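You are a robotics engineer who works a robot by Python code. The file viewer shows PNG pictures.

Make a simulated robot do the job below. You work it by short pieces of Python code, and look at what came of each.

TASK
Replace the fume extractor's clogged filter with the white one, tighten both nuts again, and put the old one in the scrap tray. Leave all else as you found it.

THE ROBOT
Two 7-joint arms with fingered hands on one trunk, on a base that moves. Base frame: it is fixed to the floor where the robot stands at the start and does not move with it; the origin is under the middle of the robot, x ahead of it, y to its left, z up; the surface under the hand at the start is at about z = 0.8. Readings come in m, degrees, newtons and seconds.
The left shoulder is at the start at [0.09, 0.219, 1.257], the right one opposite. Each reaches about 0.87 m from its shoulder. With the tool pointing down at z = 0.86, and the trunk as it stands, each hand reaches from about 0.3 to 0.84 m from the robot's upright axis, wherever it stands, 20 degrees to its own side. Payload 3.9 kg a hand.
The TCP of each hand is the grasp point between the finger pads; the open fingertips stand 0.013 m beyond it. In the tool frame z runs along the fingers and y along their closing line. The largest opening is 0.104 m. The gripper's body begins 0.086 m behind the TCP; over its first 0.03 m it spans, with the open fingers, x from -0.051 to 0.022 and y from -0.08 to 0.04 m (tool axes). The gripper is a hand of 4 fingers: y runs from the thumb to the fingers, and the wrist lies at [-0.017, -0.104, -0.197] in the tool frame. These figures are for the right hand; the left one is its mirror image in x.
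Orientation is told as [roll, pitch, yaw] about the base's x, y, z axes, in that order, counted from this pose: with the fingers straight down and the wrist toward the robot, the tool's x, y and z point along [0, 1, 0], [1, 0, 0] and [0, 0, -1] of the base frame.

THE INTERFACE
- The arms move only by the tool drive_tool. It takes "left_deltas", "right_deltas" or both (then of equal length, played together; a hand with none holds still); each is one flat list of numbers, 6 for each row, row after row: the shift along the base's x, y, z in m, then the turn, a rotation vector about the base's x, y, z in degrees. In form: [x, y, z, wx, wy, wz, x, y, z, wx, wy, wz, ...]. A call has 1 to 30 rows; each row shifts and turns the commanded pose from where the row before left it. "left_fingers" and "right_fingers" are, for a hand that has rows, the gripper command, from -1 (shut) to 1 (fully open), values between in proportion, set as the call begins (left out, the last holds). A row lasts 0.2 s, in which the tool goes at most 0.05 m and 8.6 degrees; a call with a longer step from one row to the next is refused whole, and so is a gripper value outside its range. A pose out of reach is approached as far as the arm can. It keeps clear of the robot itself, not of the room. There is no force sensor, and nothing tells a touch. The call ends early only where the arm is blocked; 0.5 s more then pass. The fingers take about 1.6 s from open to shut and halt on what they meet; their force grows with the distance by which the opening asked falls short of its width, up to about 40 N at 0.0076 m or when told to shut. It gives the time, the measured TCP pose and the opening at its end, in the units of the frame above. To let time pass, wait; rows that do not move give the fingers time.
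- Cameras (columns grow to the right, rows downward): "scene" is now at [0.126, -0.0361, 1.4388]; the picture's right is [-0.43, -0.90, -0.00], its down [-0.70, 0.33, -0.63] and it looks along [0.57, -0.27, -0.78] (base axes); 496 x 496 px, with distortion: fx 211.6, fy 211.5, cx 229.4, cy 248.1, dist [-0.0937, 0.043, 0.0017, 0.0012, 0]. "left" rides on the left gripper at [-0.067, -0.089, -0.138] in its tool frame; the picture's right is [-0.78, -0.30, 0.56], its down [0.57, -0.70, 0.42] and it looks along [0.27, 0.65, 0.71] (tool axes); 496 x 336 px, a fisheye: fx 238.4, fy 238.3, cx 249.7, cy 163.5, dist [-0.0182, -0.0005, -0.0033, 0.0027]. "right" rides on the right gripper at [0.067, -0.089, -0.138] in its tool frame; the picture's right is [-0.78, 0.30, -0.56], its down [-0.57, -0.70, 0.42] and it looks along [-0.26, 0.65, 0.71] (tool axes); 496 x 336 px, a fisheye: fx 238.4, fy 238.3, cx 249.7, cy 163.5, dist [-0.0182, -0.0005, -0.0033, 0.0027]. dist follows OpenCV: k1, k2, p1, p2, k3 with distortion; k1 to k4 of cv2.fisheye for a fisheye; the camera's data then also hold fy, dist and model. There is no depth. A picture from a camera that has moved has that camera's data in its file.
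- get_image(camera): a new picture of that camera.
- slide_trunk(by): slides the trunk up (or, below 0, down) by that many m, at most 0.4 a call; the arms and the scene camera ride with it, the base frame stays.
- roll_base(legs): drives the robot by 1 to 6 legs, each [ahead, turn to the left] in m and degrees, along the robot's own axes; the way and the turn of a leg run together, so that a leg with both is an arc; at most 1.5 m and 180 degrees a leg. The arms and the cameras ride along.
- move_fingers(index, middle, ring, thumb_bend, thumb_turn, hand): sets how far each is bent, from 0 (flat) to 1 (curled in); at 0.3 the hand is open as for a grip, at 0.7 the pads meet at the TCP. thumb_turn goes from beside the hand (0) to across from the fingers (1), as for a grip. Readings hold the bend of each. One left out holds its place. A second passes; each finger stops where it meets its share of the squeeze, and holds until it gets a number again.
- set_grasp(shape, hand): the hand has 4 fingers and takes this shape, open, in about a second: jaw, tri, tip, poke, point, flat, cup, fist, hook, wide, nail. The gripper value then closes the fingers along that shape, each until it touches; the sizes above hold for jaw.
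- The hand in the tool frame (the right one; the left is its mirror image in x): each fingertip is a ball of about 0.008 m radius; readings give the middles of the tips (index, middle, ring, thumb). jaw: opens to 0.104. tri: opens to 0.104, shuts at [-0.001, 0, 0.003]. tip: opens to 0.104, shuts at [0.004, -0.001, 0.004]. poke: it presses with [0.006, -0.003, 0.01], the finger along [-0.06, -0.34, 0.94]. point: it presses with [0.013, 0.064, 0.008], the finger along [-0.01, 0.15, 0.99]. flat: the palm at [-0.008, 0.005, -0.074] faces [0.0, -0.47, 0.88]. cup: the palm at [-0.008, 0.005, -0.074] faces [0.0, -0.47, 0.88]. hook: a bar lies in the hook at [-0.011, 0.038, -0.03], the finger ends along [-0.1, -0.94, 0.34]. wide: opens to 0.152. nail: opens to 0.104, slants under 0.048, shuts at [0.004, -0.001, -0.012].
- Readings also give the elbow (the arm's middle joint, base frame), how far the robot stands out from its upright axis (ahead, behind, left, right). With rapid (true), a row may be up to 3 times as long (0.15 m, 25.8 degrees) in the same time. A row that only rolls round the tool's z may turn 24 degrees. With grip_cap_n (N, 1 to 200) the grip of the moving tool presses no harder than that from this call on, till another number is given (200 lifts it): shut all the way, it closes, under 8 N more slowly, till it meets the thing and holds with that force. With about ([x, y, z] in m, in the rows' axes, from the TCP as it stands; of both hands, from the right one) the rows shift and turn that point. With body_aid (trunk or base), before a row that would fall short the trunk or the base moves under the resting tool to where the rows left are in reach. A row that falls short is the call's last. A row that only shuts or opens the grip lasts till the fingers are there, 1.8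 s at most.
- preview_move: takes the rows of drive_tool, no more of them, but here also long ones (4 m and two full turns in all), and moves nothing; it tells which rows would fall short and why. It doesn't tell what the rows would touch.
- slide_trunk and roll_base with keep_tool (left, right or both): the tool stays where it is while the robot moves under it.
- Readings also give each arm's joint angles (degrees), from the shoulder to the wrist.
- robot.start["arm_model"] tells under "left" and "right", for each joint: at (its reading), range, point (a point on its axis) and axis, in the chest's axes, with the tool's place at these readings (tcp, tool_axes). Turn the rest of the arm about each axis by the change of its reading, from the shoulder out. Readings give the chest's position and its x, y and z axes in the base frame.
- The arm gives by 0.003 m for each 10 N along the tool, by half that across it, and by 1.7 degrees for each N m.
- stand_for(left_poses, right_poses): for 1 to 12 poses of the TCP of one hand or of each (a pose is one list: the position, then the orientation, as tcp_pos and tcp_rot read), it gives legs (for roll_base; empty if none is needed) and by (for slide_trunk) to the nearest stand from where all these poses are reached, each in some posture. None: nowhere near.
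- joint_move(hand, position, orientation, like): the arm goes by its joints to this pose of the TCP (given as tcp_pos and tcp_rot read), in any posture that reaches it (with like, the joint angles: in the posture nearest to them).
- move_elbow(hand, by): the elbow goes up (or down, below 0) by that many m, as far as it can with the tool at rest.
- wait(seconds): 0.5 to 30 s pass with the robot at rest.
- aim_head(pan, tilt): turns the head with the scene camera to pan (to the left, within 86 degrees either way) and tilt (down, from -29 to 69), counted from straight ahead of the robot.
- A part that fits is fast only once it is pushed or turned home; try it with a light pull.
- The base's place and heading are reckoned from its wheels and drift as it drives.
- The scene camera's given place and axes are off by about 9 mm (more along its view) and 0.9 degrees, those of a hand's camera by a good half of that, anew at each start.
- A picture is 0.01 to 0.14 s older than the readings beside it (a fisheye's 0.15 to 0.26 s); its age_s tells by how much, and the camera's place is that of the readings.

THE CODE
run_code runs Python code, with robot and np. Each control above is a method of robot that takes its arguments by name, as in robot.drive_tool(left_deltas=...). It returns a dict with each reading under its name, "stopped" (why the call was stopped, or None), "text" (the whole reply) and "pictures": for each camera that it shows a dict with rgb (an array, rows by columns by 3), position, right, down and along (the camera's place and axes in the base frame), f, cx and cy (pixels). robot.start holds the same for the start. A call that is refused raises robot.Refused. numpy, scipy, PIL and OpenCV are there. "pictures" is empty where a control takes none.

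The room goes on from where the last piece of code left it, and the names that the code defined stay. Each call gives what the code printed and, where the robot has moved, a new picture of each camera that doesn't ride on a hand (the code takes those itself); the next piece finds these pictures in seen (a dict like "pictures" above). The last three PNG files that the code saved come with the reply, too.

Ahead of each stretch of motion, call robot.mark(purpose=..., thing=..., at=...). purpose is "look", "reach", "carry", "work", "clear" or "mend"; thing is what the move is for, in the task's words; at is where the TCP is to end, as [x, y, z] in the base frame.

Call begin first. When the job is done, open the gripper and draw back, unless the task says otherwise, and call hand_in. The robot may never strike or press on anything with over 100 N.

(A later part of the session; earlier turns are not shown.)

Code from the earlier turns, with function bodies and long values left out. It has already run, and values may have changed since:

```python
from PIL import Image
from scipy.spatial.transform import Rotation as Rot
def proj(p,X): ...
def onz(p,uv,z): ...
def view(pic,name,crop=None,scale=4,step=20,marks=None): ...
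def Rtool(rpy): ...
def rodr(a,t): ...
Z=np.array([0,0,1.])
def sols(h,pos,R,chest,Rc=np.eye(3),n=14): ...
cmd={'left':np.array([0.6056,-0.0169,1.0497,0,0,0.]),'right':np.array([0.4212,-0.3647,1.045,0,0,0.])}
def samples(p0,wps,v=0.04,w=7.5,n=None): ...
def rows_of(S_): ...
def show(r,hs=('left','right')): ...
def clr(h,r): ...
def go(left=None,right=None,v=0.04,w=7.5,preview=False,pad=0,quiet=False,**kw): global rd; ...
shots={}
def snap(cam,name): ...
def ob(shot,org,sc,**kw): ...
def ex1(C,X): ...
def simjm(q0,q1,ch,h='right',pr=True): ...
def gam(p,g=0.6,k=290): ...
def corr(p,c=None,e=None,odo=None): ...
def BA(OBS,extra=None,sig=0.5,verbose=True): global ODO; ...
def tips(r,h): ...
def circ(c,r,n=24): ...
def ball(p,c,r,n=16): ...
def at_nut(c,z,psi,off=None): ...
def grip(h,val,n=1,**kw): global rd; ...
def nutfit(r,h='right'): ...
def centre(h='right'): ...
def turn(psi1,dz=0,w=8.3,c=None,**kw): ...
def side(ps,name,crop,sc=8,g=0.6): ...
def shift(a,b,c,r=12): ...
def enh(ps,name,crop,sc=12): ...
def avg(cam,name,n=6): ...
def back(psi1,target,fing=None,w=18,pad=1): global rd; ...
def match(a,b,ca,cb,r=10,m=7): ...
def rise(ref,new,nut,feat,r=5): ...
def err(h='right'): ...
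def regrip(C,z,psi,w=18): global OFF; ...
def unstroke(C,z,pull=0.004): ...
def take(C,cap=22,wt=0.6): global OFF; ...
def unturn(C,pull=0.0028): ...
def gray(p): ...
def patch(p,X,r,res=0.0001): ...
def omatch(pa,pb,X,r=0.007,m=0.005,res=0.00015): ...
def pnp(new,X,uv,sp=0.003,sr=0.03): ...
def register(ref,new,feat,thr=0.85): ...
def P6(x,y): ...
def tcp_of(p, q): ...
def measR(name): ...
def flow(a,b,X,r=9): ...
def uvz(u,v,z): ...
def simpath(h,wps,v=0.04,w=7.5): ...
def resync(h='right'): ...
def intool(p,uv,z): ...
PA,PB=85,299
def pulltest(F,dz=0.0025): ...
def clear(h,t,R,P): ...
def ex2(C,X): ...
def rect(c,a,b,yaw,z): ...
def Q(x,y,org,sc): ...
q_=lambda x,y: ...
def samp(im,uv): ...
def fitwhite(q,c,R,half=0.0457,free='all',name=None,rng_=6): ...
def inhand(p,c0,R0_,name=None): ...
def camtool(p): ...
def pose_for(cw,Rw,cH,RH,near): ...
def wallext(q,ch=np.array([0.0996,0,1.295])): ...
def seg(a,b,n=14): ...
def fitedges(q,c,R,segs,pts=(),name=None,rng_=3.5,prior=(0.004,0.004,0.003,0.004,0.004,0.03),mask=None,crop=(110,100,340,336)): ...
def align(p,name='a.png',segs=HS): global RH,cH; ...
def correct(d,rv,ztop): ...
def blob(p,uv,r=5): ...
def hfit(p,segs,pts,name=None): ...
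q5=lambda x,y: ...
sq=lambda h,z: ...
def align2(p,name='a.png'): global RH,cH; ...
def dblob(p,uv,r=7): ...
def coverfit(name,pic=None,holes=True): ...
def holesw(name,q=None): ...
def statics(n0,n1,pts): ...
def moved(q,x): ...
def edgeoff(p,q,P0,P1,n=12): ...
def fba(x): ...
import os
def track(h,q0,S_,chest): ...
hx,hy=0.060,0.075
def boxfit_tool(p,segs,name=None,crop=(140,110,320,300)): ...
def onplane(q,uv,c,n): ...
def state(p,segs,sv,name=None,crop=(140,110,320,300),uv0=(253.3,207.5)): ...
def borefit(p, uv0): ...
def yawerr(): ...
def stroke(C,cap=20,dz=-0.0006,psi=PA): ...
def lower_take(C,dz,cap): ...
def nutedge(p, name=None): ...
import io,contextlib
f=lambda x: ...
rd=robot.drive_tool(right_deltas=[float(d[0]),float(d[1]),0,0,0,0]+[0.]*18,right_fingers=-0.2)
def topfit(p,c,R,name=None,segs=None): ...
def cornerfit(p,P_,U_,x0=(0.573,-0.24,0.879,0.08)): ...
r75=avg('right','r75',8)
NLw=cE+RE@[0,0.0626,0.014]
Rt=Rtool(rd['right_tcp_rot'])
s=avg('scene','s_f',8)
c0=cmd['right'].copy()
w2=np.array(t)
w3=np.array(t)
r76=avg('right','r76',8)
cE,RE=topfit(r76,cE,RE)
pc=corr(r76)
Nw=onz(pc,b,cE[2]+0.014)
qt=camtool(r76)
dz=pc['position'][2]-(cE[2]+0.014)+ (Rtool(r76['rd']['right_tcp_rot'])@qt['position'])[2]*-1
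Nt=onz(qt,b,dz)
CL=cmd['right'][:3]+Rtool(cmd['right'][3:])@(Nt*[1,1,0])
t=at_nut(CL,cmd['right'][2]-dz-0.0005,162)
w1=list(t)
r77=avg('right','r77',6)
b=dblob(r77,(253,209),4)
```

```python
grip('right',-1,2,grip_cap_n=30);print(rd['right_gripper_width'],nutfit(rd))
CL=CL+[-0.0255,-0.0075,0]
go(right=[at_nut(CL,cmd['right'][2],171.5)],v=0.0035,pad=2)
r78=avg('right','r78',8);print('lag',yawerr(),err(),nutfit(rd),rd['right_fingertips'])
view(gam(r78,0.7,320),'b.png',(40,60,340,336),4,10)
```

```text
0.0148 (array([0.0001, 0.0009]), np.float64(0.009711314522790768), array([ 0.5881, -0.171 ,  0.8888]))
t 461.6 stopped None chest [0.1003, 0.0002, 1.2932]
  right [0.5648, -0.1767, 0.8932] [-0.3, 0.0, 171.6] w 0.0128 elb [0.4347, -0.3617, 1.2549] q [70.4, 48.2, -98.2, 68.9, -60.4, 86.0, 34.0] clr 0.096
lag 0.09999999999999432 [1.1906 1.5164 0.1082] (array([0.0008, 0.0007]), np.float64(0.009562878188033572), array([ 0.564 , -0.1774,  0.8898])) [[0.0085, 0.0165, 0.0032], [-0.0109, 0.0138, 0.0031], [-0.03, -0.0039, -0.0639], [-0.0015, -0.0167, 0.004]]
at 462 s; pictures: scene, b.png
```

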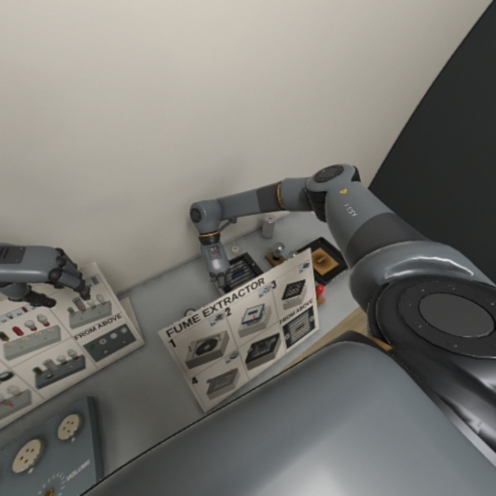

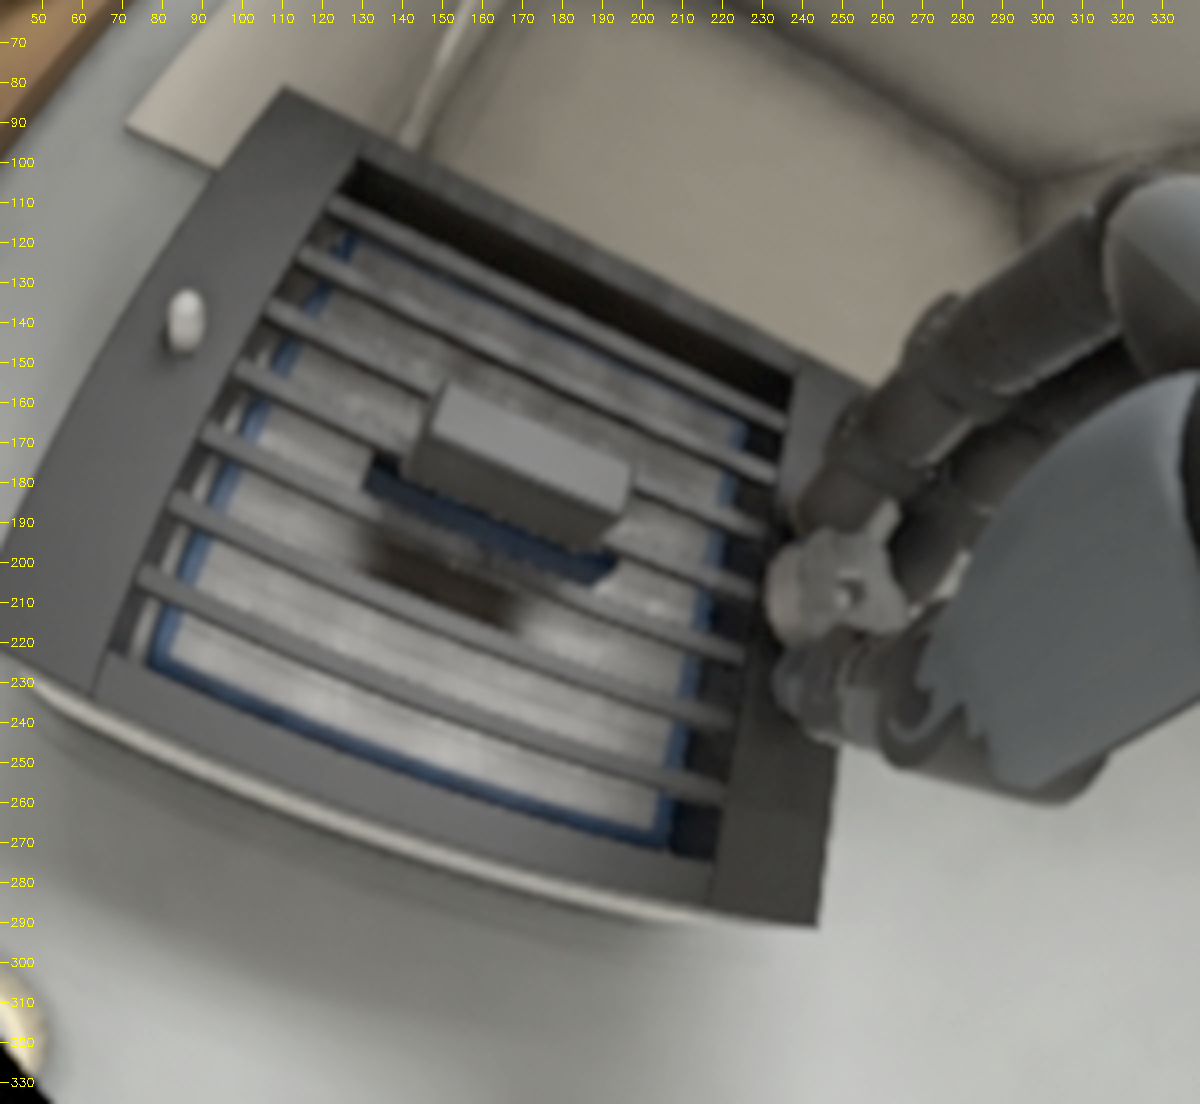

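```python
cE,RE=cornerfit(r78,[(hx,hy,0),(-hx,-hy,0),(0,-0.0626,0.0105),(0,0.0626,0.014)],[(243.7,291),(110.5,80.7),(86.5,135),(252,208)])
cE,RE=topfit(r78,cE,RE)
CL=CL+[0.0008,0.0008,0]
robot.mark(purpose='work',thing='nut',at=at_nut(CL,cmd['right'][2],158)[:3])
grip('right',-1,1,grip_cap_n=200);F0=rd['right_fingertips']
turn(158.5,0,w=5,c=CL,pad=2)
r79=avg('right','r79',8);print('lag',yawerr(),err(),nutfit(rd),F0,rd['right_fingertips'])
cE2,RE2=topfit(r79,cE,RE,'b.png')
ims=[]
for p_ in [r78,r79]:
    view(gam(p_,0.7,340),'t.png',(225,180,285,250),10,5);ims.append(np.array(Image.open('t.png')))
Image.fromarray(np.hstack(ims)).save('a.png');os.remove('t.png')
```

```text
corners [ 0.5685 -0.2391  0.8789] 3.72 [ 0.6  0.6  0.7 -0.1 -0.3  0.3 -0.8 -0.7]
  edges n 65 med 0.19
  edges n 65 med 0.19
  extractor [ 0.5703 -0.2392  0.8791] [-0.45  0.88  4.  ]
t 463.7 stopped None chest [0.1001, -0.0003, 1.2931]
  right [0.5643, -0.1771, 0.8932] [-0.3, -0.4, 159.4] w 0.0116 elb [0.4245, -0.3774, 1.2498] q [68.1, 51.1, -96.4, 70.1, -56.5, 82.2, 41.8] clr 0.086
lag 0.9000000000000057 [0.0702 0.5495 0.1082] (array([0.0013, 0.0013]), np.float64(0.00932953980478745), array([ 0.5626, -0.1779,  0.8903])) [[0.0084, 0.017, 0.0035], [-0.0106, 0.0134, 0.0015], [-0.03, -0.0039, -0.0639], [-0.0013, -0.0159, 0.0023]] [[0.0078, 0.0174, 0.0037], [-0.011, 0.0135, 0.0026], [-0.03, -0.0039, -0.0639], [-0.0042, -0.0151, 0.0024]]
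  edges n 65 med 0.20
  edges n 65 med 0.18
  extractor [ 0.5688 -0.2388  0.8797] [-0.51 -0.13  4.91]
at 464 s; pictures: scene, b.png, a.png
```

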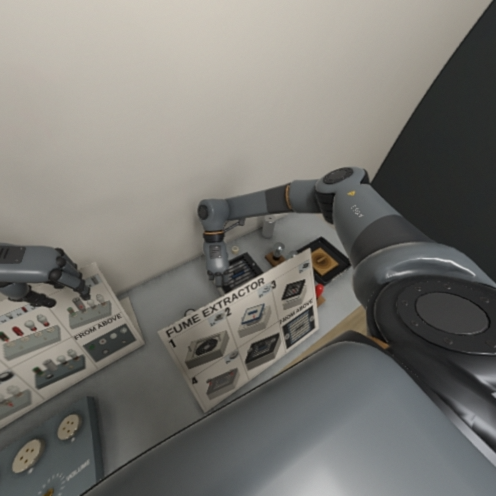

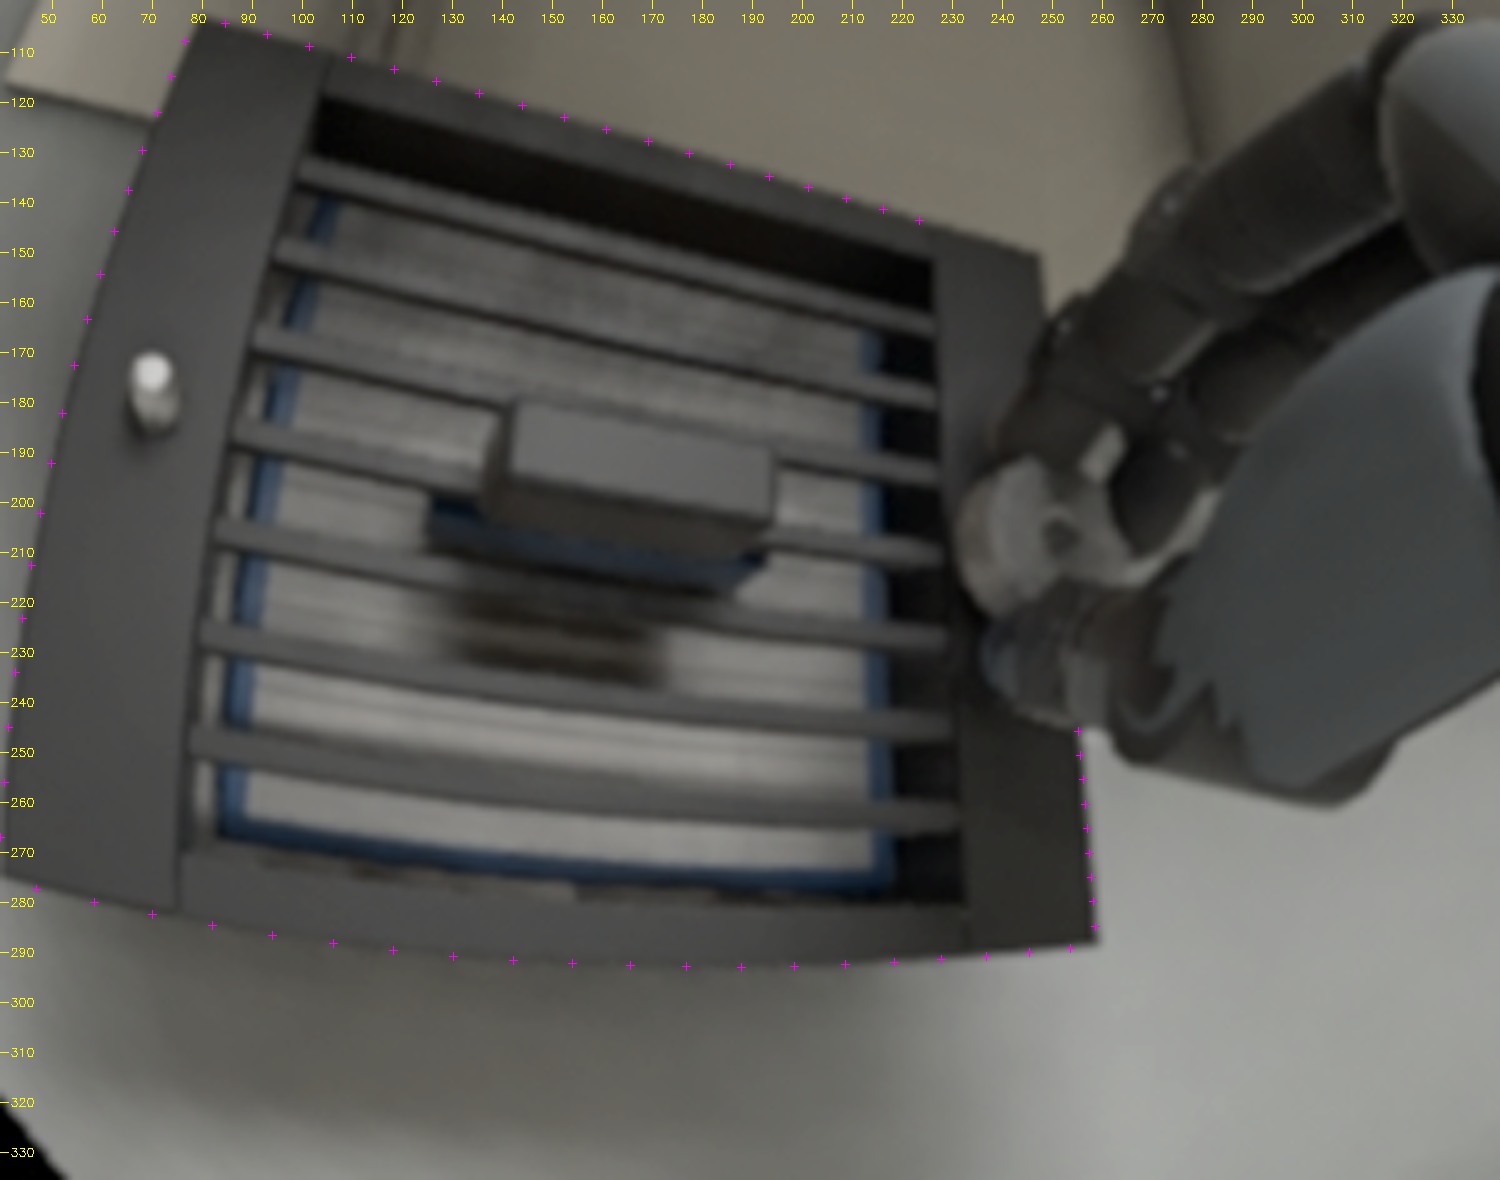

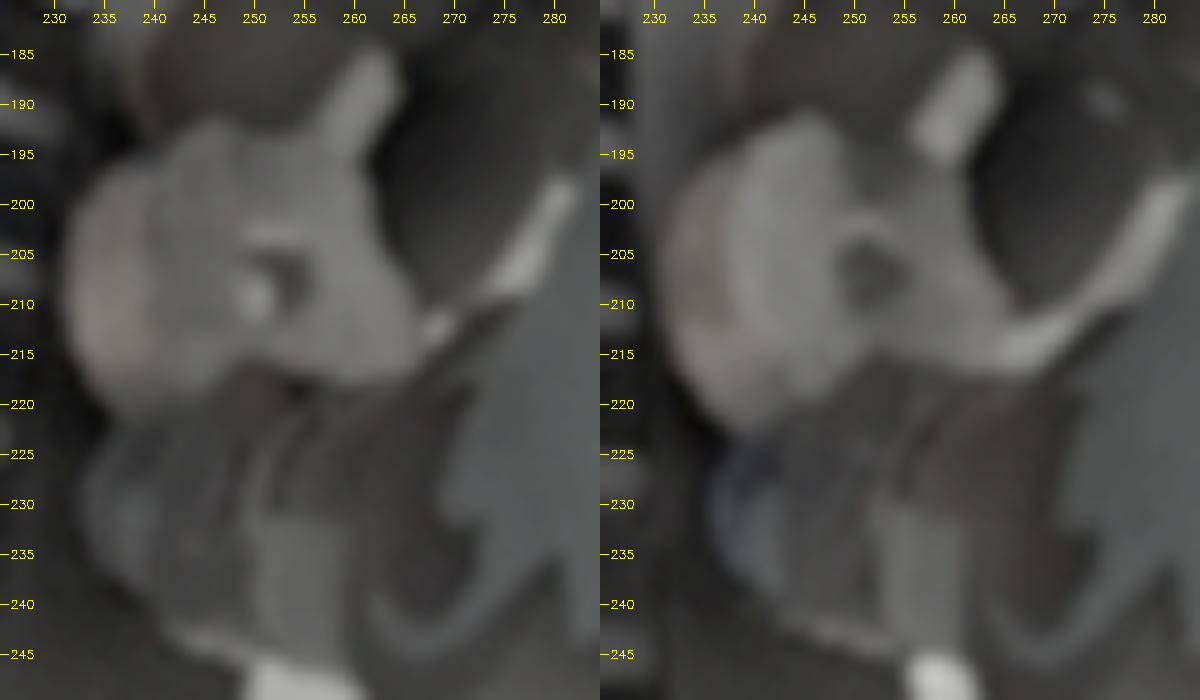

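```python
cE,RE=(cE+cE2)/2,rodr(Z,np.radians(4.5));N1=np.array([0.5122,-0.1187,0.815]);PS=190;OFF=np.array([-0.0012,0.0015,0])
robot.mark(purpose='clear',thing='nut',at=[0.564,-0.177,0.915])
grip('right',-0.28,1,grip_cap_n=16)
h=at_nut(N1,0.836,PS)
robot.mark(purpose='reach',thing='nut',at=at_nut(N1,0.815,PS)[:3])
c0=cmd['right']
WP=[[c0[0],c0[1],0.912,0,0,161],[0.54,-0.145,0.918,0,0,177],[h[0]+0.002,h[1],0.885,0,0,PS-1],h]
o=simpath('right',WP);print(max(wallext(x[1]) for x in o))
go(right=WP,v=0.018,w=8,pad=2)
r80=avg('right','r80',8);q=corr(r80);uv=proj(q,N1);print(uv,err())
view(gam(r80,0.8,290),'a.png',(170,130,360,300),5,10,np.r_[proj(q,circ(N1,0.013)),[uv]])
```

```text
9 of 9 min clr 0.067 end q [  69.   37. -102.   70.  -69.   83.   30.] elb [ 0.4488 -0.3174  1.2227]
0.689874354551179
t 467.8 stopped None chest [0.099, 0.0005, 1.292]
  right [0.5142, -0.1203, 0.8358] [-0.1, -0.2, -169.9] w 0.0381 elb [0.4514, -0.3159, 1.223] q [69.2, 36.7, -102.5, 70.1, -68.3, 83.0, 29.9] clr 0.068
[238.8658 214.6793] [ 0.3144 -0.6787 -0.2   ]
at 468 s; pictures: scene, a.png
```

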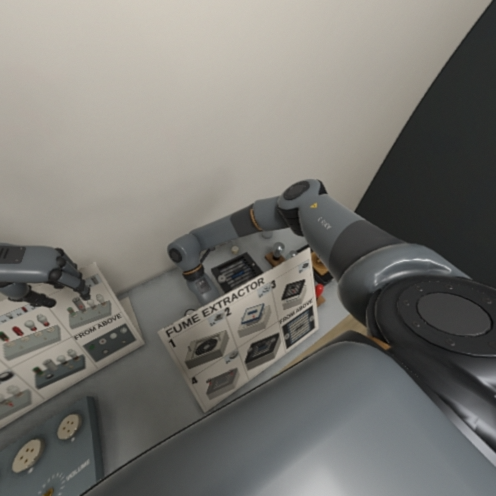

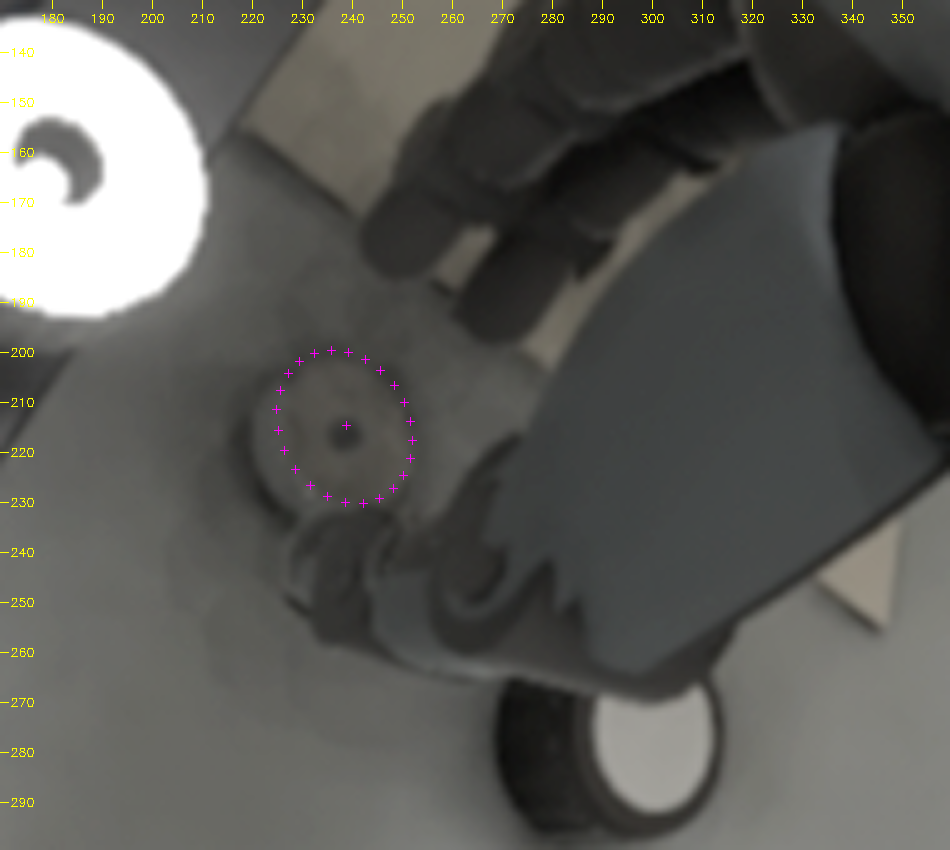

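```python
b=dblob(r80,(238.6,216.8),3);Nt=onz(camtool(r80),b,0.0209);print(b,Nt)
Nc=cmd['right'][:3]+Rtool(cmd['right'][3:])@(Nt*[1,1,0]);t=at_nut(Nc,0.8153,PS);w1=list(t);w1[2]=0.828
go(right=[w1,t],v=0.005,pad=1)
grip('right',-1,3,grip_cap_n=16)
show(rd,('right',));print(nutfit(rd))
r81=avg('right','r81',8);b=dblob(r81,(253,208),4);print(b,err(),onz(camtool(r81),b,0.0003))
view(gam(r81,0.7,340),'a.png',(200,160,300,270),7,10,[(253.2,209.7)])
SR=cE+RE@[0,-0.0626,0.0105];print(SR)
h=at_nut(SR,0.9165,295)
WP=[list(np.r_[cmd['right'][:2],0.87,0,0,PS+2]),[0.522,-0.135,0.93,0,0,208],[0.555,-0.235,0.95,0,0,255],[h[0]-0.002,h[1]+0.008,0.935,0,0,288],h]
o=simpath('right',WP);print(max(wallext(x[1]) for x in o))
```

```text
[238.6184 216.7507] [-0.0018  0.0004  0.0209]
t 469.6 stopped None chest [0.099, 0.0004, 1.292]
  right [0.5149, -0.1192, 0.8154] [-0.1, -0.2, -169.9] w 0.0381 elb [0.448, -0.3082, 1.2102] q [67.4, 34.2, -103.0, 66.0, -68.7, 82.1, 28.2] clr 0.058
t 471.5 stopped None chest [0.099, 0.0004, 1.292]
  right [0.515, -0.1192, 0.8156] [-0.1, -0.2, -169.9] w 0.0179 elb [0.448, -0.3082, 1.2102] q [67.4, 34.2, -103.0, 66.1, -68.7, 82.1, 28.3] clr 0.058
(array([-0.0026, -0.    ]), np.float64(0.010295432704044698), array([ 0.5146, -0.1167,  0.8121]))
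[254.2334 210.3191] [ 0.1167 -0.3235  0.3   ] [-0.0026  0.0004  0.0003]
[ 0.5745 -0.3014  0.8899]
19 of 19 min clr 0.039 end q [  90.   68. -118.  109. -122.   73.  -44.] elb [ 0.394  -0.4173  1.3594]
0.6692510438015478
at 472 s; pictures: scene, a.png
```

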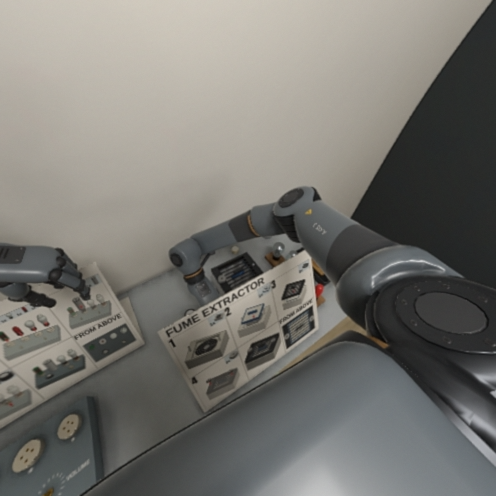

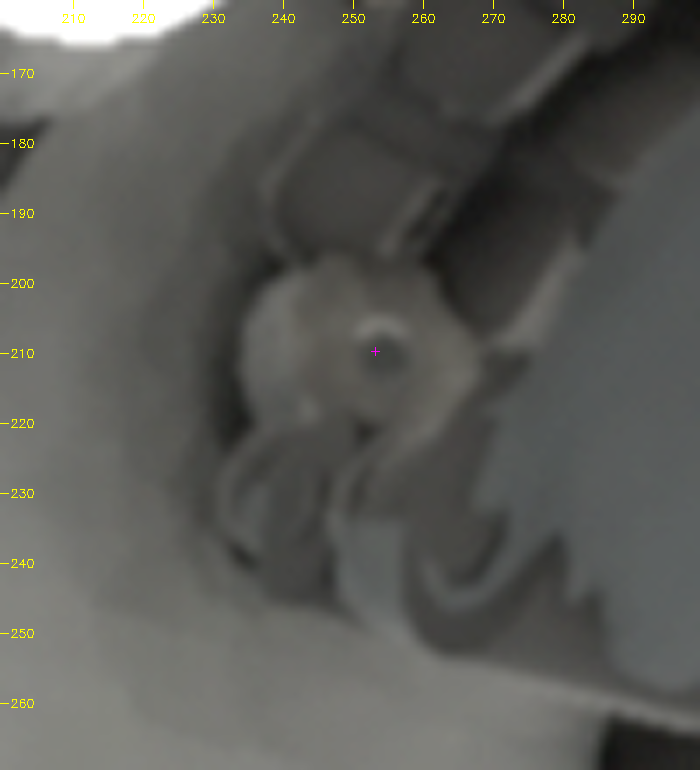

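```python
OFF=np.array([-0.0022,0.0004,0]);h=at_nut(SR,0.917,295)
robot.mark(purpose='carry',thing='nut',at=at_nut(SR,0.897,295)[:3])
WP=[list(np.r_[cmd['right'][:2],0.87,0,0,PS+2]),[0.522,-0.135,0.93,0,0,208],[0.555,-0.235,0.95,0,0,255],[h[0]-0.002,h[1]+0.008,0.935,0,0,288],h]
go(right=WP,v=0.028,w=8,pad=2)
r82=avg('right','r82',10);print(err())
q=corr(r82)
view(gam(r82,0.7,320),'b.png',(100,80,400,336),4,10,proj(q,[cE+RE@np.array(x) for x in[(hx,hy,0),(hx,-hy,0),(-hx,-hy,0),(-hx,hy,0),(0,-0.0626,0),(0,-0.0626,0.0105),(0,0.0626,0.014)]]))
view(gam(r82,0.7,340),'a.png',(213,182,278,242),13,5)
```

```text
t 475.6 stopped None chest [0.0999, 0.0001, 1.292]
  right [0.576, -0.3005, 0.9165] [-0.1, -0.4, -64.8] w 0.0179 elb [0.3947, -0.4185, 1.362] q [90.1, 67.3, -117.8, 108.4, -121.9, 72.8, -44.0] clr 0.039
[-0.2993 -0.3789 -0.5   ]
at 476 s; pictures: scene, b.png, a.png
```

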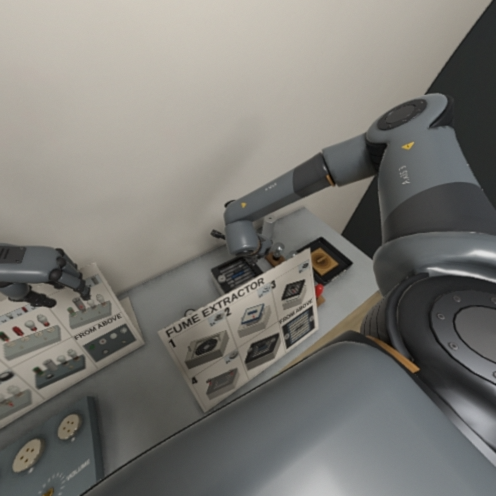

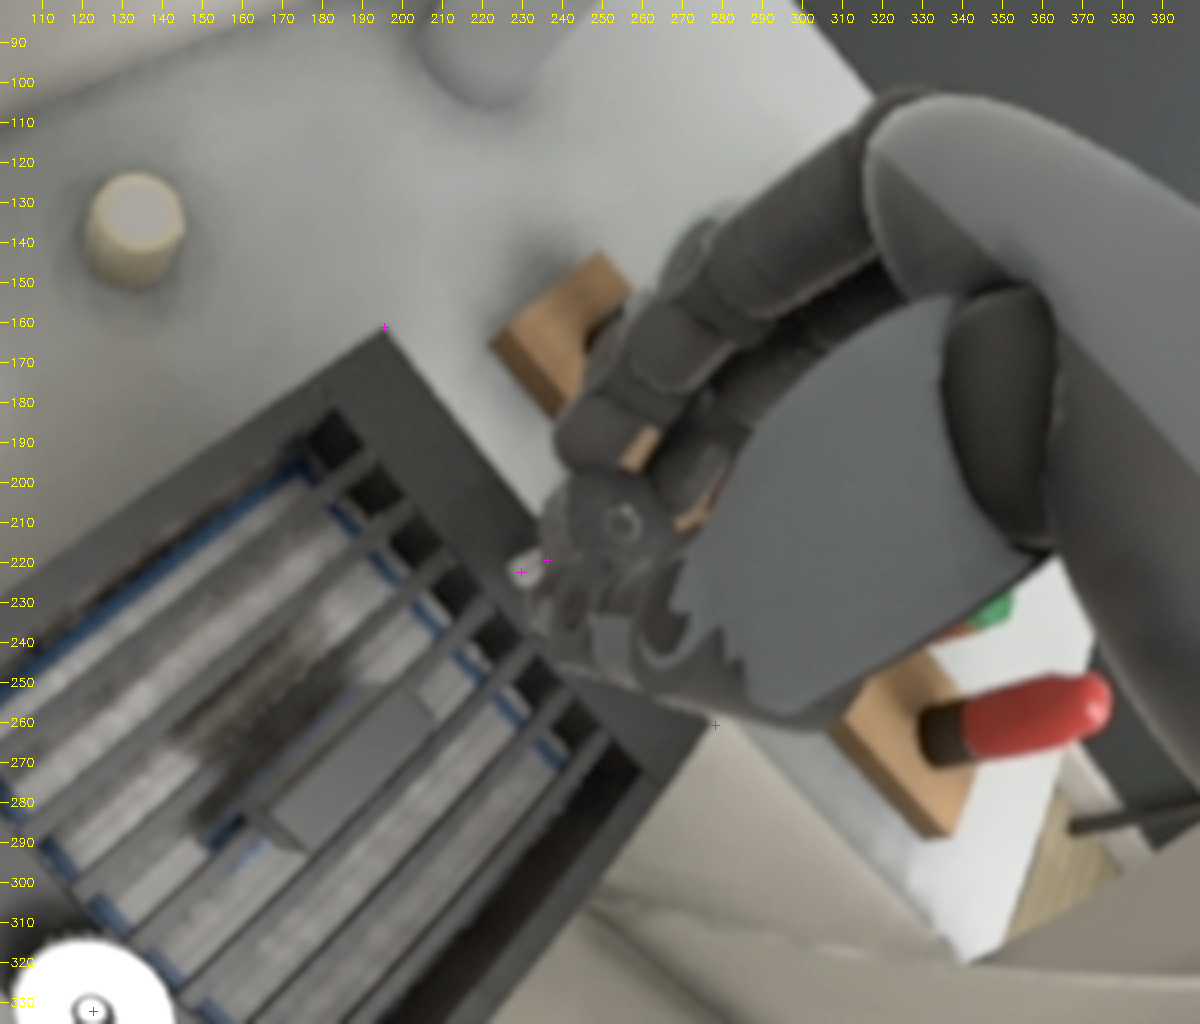

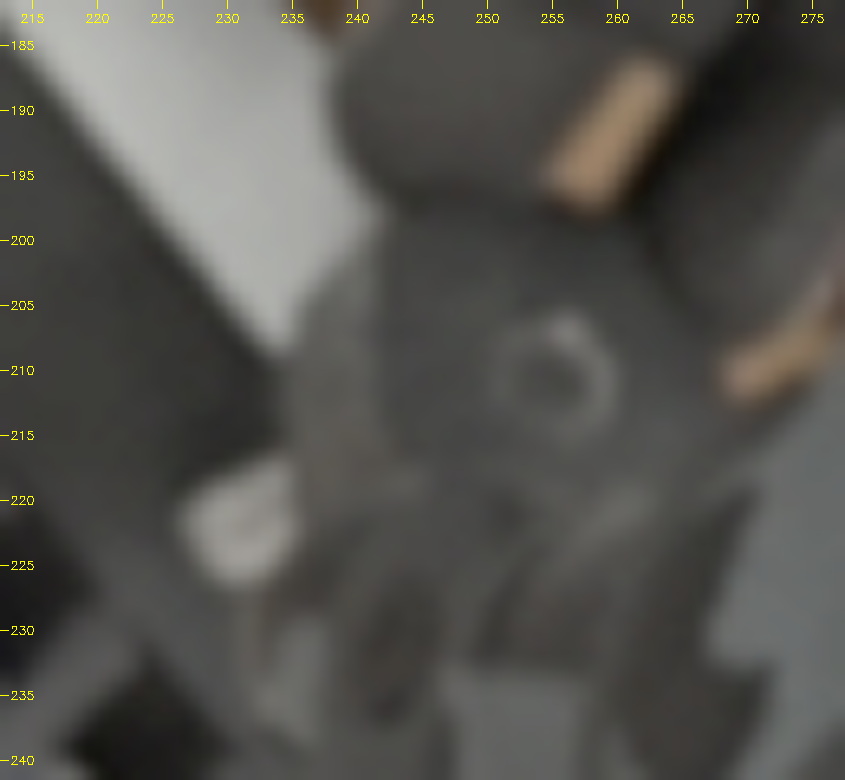

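```python
CC=cE.copy();RY=RE.copy()
RS=seg((hx,-0.07,0),(hx,0.05,0),22)+seg((0.056,-hy,0),(0.014,-hy,0),14)+seg((-hx,-0.066,0),(-hx,0.0,0),16)
def rfit(p,name=None,left=None):
    qt=camtool(p);t=np.array(p['rd']['right_tcp_pos']);Rt=Rtool(p['rd']['right_tcp_rot']);c,R=Rt.T@(np.r_[CC[:2],0.879]-t),Rt.T@RY
    for k in range(3): c,R=fitedges(qt,c,R,RS,() if left is None else [(np.array([0,0.0626,0.014]),left)],name,prior=(0.004,0.004,0.002,0.003,0.003,0.03),crop=(40,120,320,336))
    return qt,c,R,Rt
for lf in(None,np.array([122.6,332.4])):
    qt,c,R,Rt=rfit(r82,'a.png',lf)
    Sb=c+R@[0,-0.0626,0];Sd=onplane(qt,(229.8,222.7),c,R[:,2]);print('stud base tool',Sb,Sd,proj(qt,Sb),'up',R[:,2])
    Nt=onz(qt,np.array([254.7,210.6]),0.0005);Nb=Nt+[0,0,0.014];print(Nt)
    for S_ in(Sb,Sd): print('move mm',Rt@(S_+R[:,2]*0.0105-Nb)*1e3)
```

```text
edges n 52 med 0.12
  edges n 52 med 0.09
  edges n 52 med 0.09
stud base tool [-0.0033  0.0008  0.0387] [-0.0038  0.0007  0.0387] [229.3621 222.2475] up [-0.0052  0.0114 -0.9999]
[-0.0031  0.0006  0.0005]
move mm [ -0.0098  -0.5437 -13.6765]
move mm [ -0.5634  -0.6321 -13.6776]
  edges n 52 med 0.08
  edges n 52 med 0.10
  edges n 52 med 0.10
stud base tool [-0.0033  0.0007  0.0386] [-0.0038  0.0006  0.0386] [229.3491 222.3721] up [-0.0047  0.0077 -1.    ]
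[-0.0031  0.0006  0.0005]
move mm [ -0.0801  -0.3427 -13.5597]
move mm [ -0.5571  -0.5192 -13.5612]
at 476 s; pictures: a.png
```

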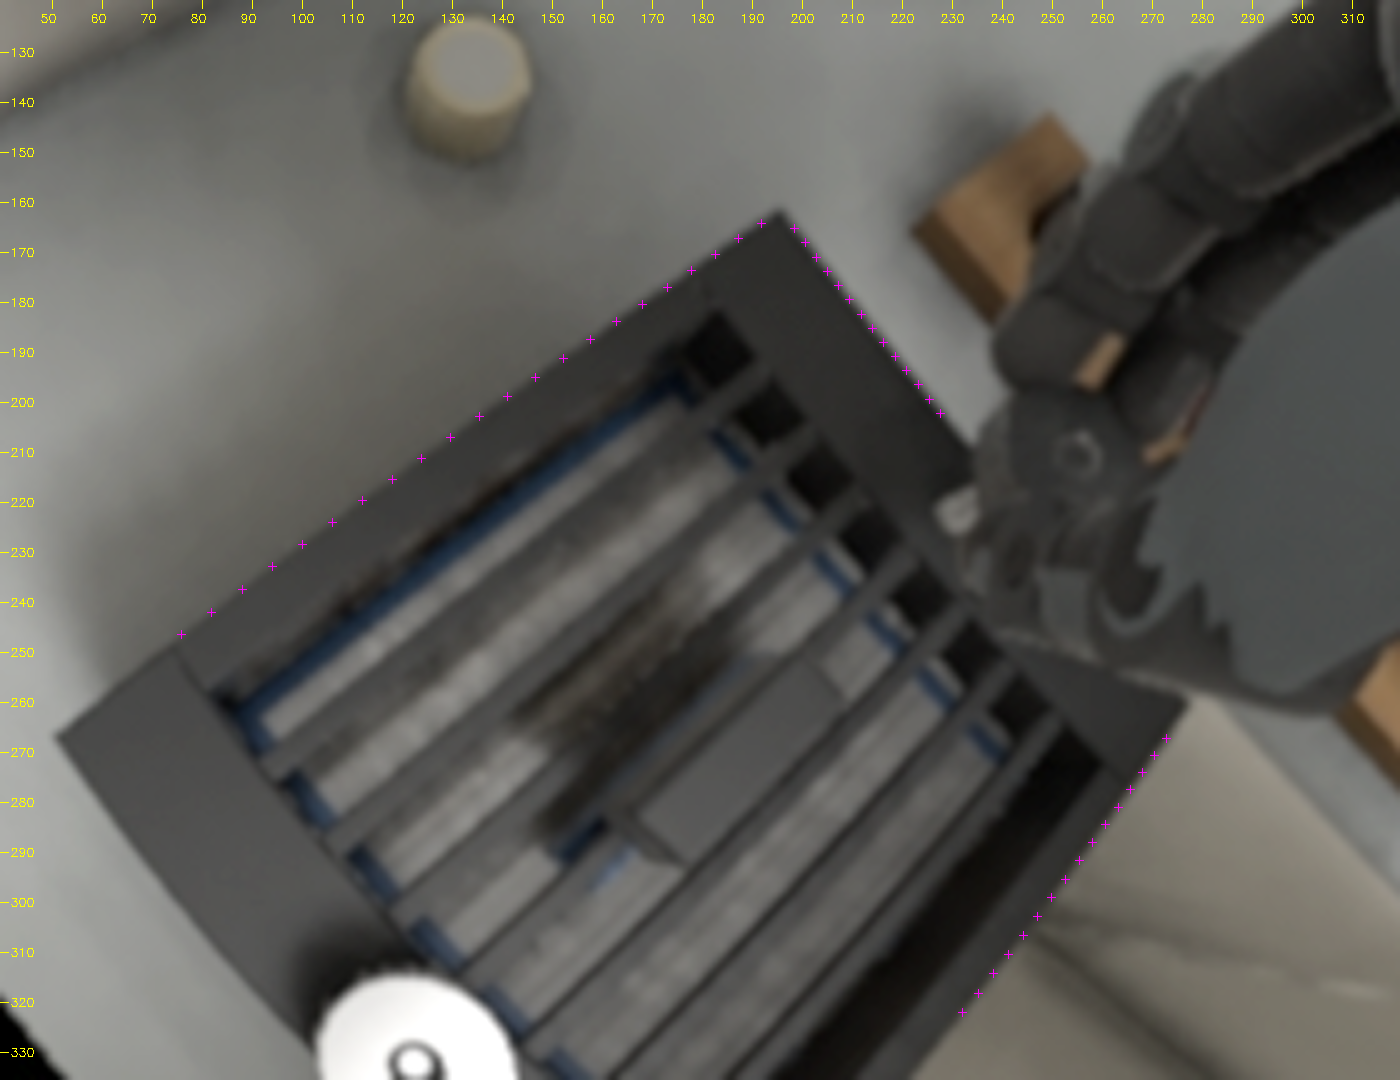

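```python
RS=RS+seg((hx,0.055,0),(hx,0.07,0),3)+seg((0.056,hy,0),(0.025,hy,0),8)
c0=cmd['right'].copy();c0[:2]+=[-0.0005,-0.0005]
w1=c0.copy();w1[2]-=0.009;w2=c0.copy();w2[2]-=0.0198
go(right=[w1,w2],v=0.0025,pad=2)
r83=avg('right','r83',8)
def stateR(p,name=None):
    with contextlib.redirect_stdout(io.StringIO()): qt,c,R,Rt=rfit(p,name)
    Sb=c+R@[0,-0.0626,0]
    print('  stud base in tool',np.round(Sb*1e3,2),'axis px at 14/16/18',[np.round(proj(qt,Sb+R[:,2]*z),1).tolist() for z in(0.014,0.016,0.018)],'yaw %.2f'%Rot.from_matrix(Rt@R).as_euler('xyz',degrees=True)[2]);return qt,Sb,R
qt,Sb,R=stateR(r83,'a.png')
ims=[]
for n,mk in [('r82',None),('r83',[proj(qt,Sb+R[:,2]*z) for z in(0.014,0.016,0.018,0.020)])]:
    view(gam(shots[n],0.7,340),'t.png',(218,182,278,238),14,5,mk);ims.append(np.array(Image.open('t.png')))
Image.fromarray(np.hstack(ims)).save('b.png');os.remove('t.png')
```

```text
t 478.1 stopped None chest [0.0996, 0.0003, 1.2921]
  right [0.5748, -0.3022, 0.897] [0.0, -0.3, -64.8] w 0.0179 elb [0.401, -0.4116, 1.3465] q [87.7, 65.1, -117.9, 106.3, -123.3, 71.7, -42.3] clr 0.032
  stud base in tool [-2.35  0.31 18.76] axis px at 14/16/18 [[250.6, 211.8], [252.2, 211.1], [253.7, 210.4]] yaw 4.63
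at 478 s; pictures: scene, a.png, b.png
```

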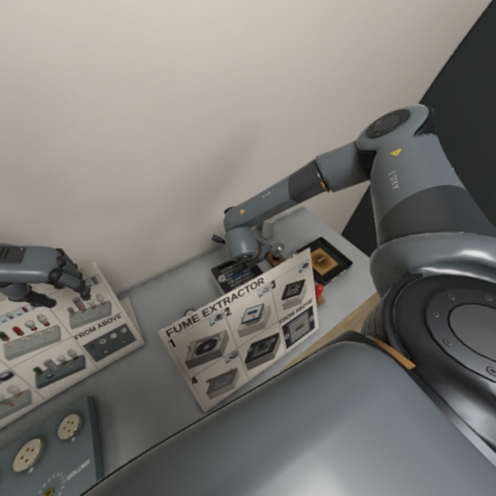

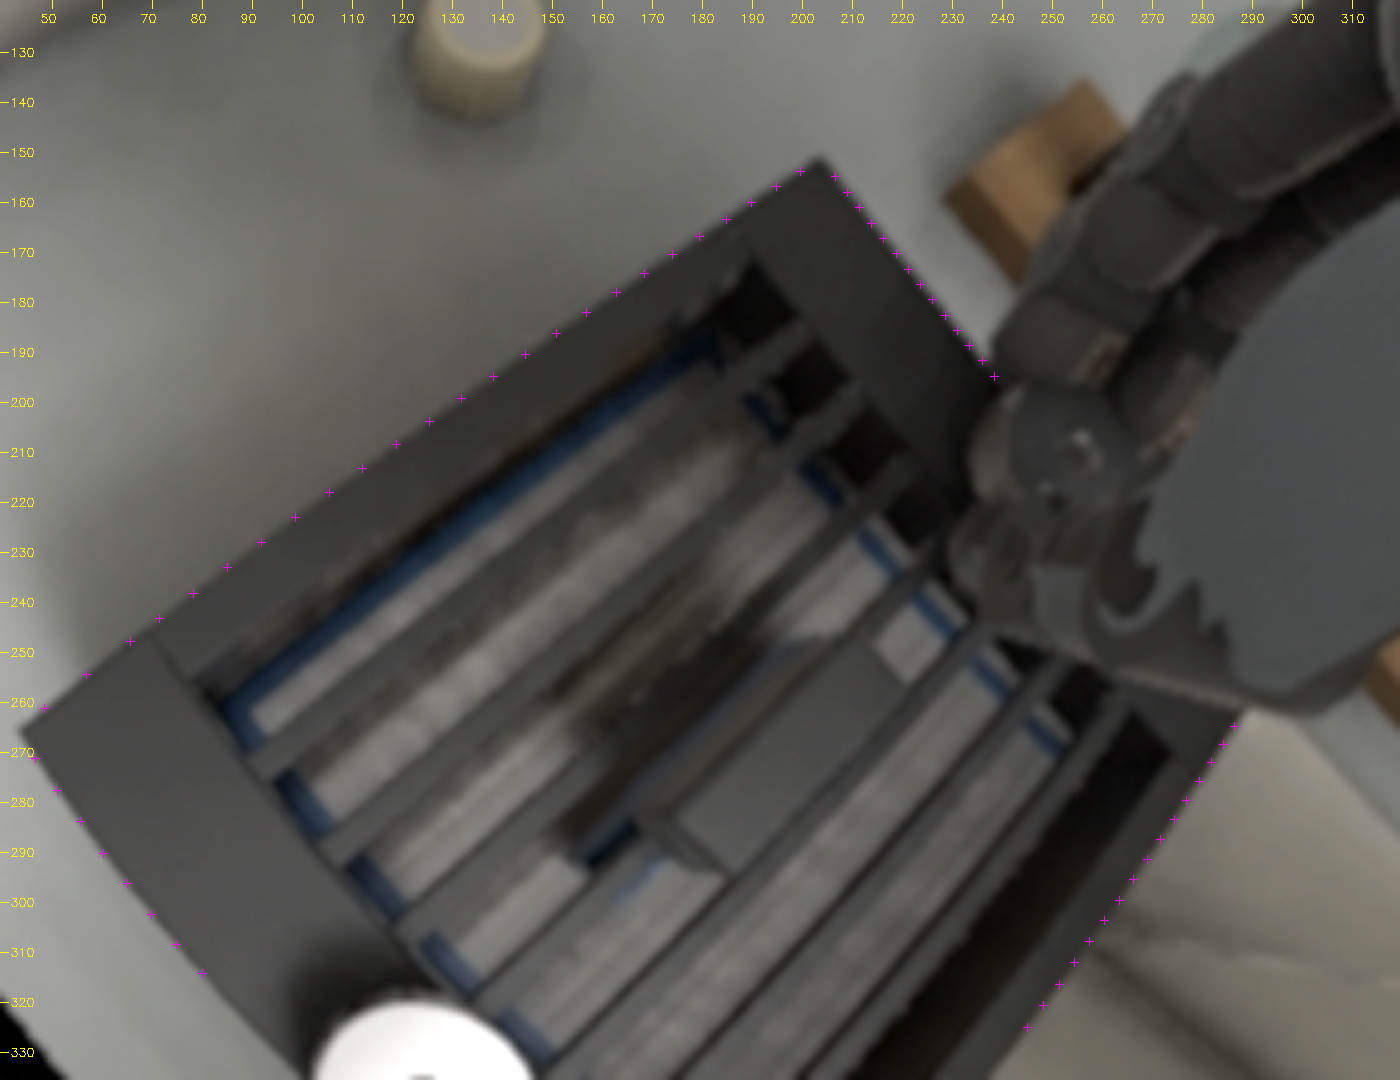

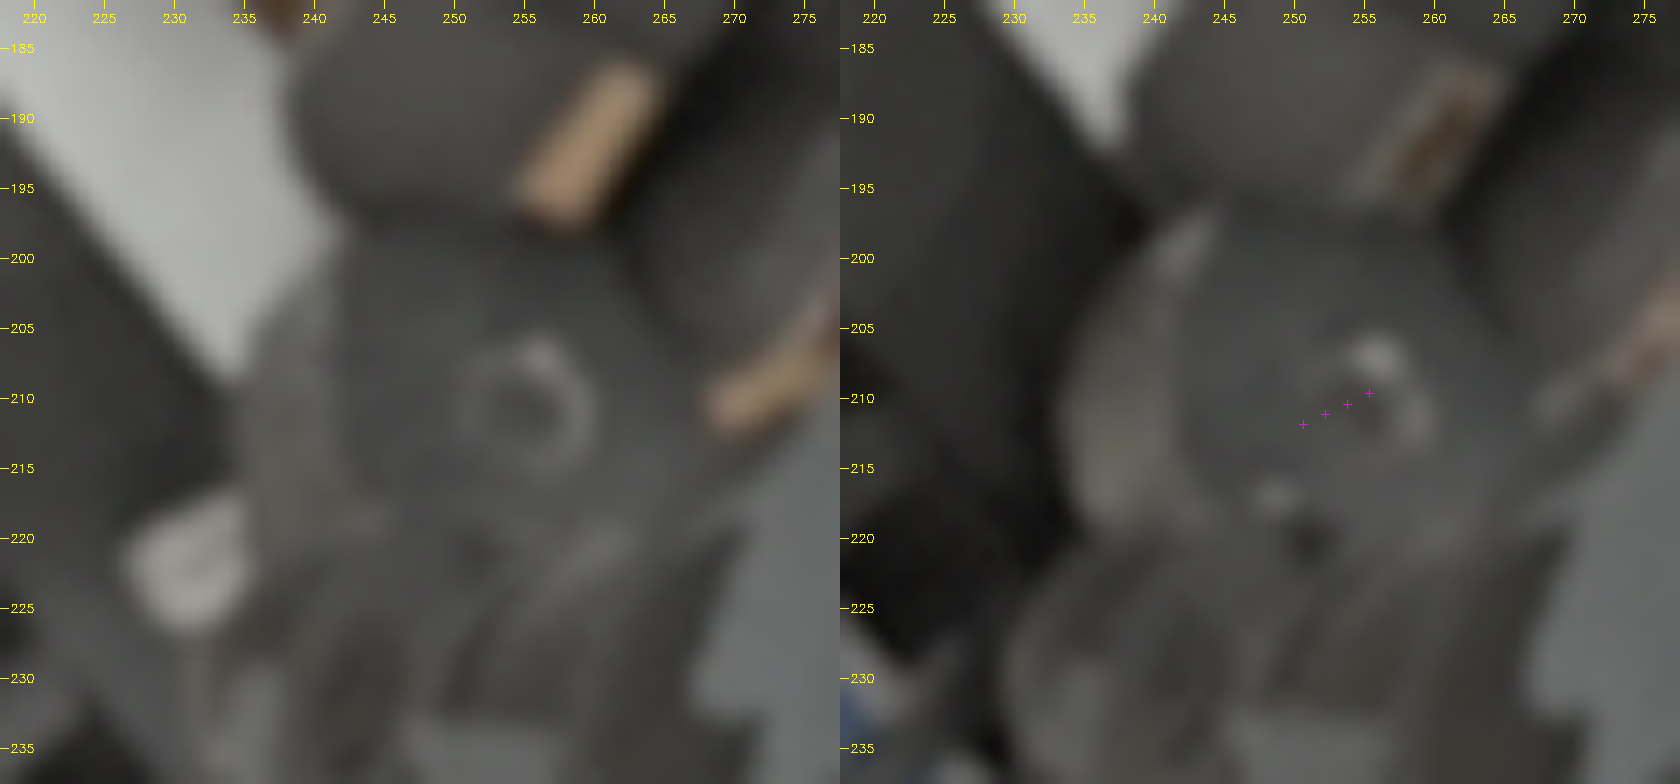

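```python
PBR=295
OFF=np.array([-0.0028,0.0004,0]);CR=cmd['right'][:3]+Rtool(cmd['right'][3:])@OFF;print(CR)
robot.mark(purpose='work',thing='nut',at=at_nut(CR,cmd['right'][2]-0.0012,PA)[:3])
o=simpath('right',[at_nut(CR,0.896,ps) for ps in range(280,84,-15)]);print(max(wallext(x[1]) for x in o))
turn(PA,-0.0012,c=CR,pad=1);print(yawerr(),err(),nutfit(rd),rd['right_fingertips'])
pe=avg('right','Re0',4)
OFF0=np.array([-0.001,0.001,0])
regrip(CR,cmd['right'][2]+0.0003,PBR);robot.get_image(camera='right')
R0p=avg('right','R0',10);print(err());qt,Sb,R=stateR(R0p)
view(gam(R0p,0.7,340),'b.png',(218,175,288,245),13,5,[proj(qt,Sb+R[:,2]*z) for z in(0.014,0.016,0.018,0.020)])
view(gam(pe,0.7,320),'a.png',(130,110,350,336),4,10)
```

```text
[ 0.5734 -0.3022  0.8972]
32 of 32 min clr 0.032 end q [ 52.  82. -91.  87. -34.  47.  73.] elb [ 0.3031 -0.4857  1.2848]
0.6860399716673257
t 484.0 stopped None chest [0.0991, 0.0008, 1.2917]
  right [0.571, -0.3027, 0.8979] [0.0, 0.1, 85.2] w 0.0167 elb [0.2999, -0.4858, 1.2856] q [52.0, 82.3, -91.1, 86.8, -34.6, 47.2, 73.2] clr 0.030
0.19999999999998863 [ 0.3935 -0.3786  1.9   ] (array([-0.0032, -0.0005]), np.float64(0.010007769803407927), array([ 0.5741, -0.3035,  0.8949])) [[0.0079, 0.0137, 0.0036], [-0.0109, 0.0158, 0.0031], [-0.0304, -0.0042, -0.0641], [0.0, -0.0182, 0.0023]]
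[-0.0144 -1.862   1.5   ]
  stud base in tool [-0.3   0.49 18.18] axis px at 14/16/18 [[249.0, 210.2], [250.6, 209.5], [252.1, 208.7]] yaw 4.52
at 489 s; pictures: scene, b.png, a.png
```

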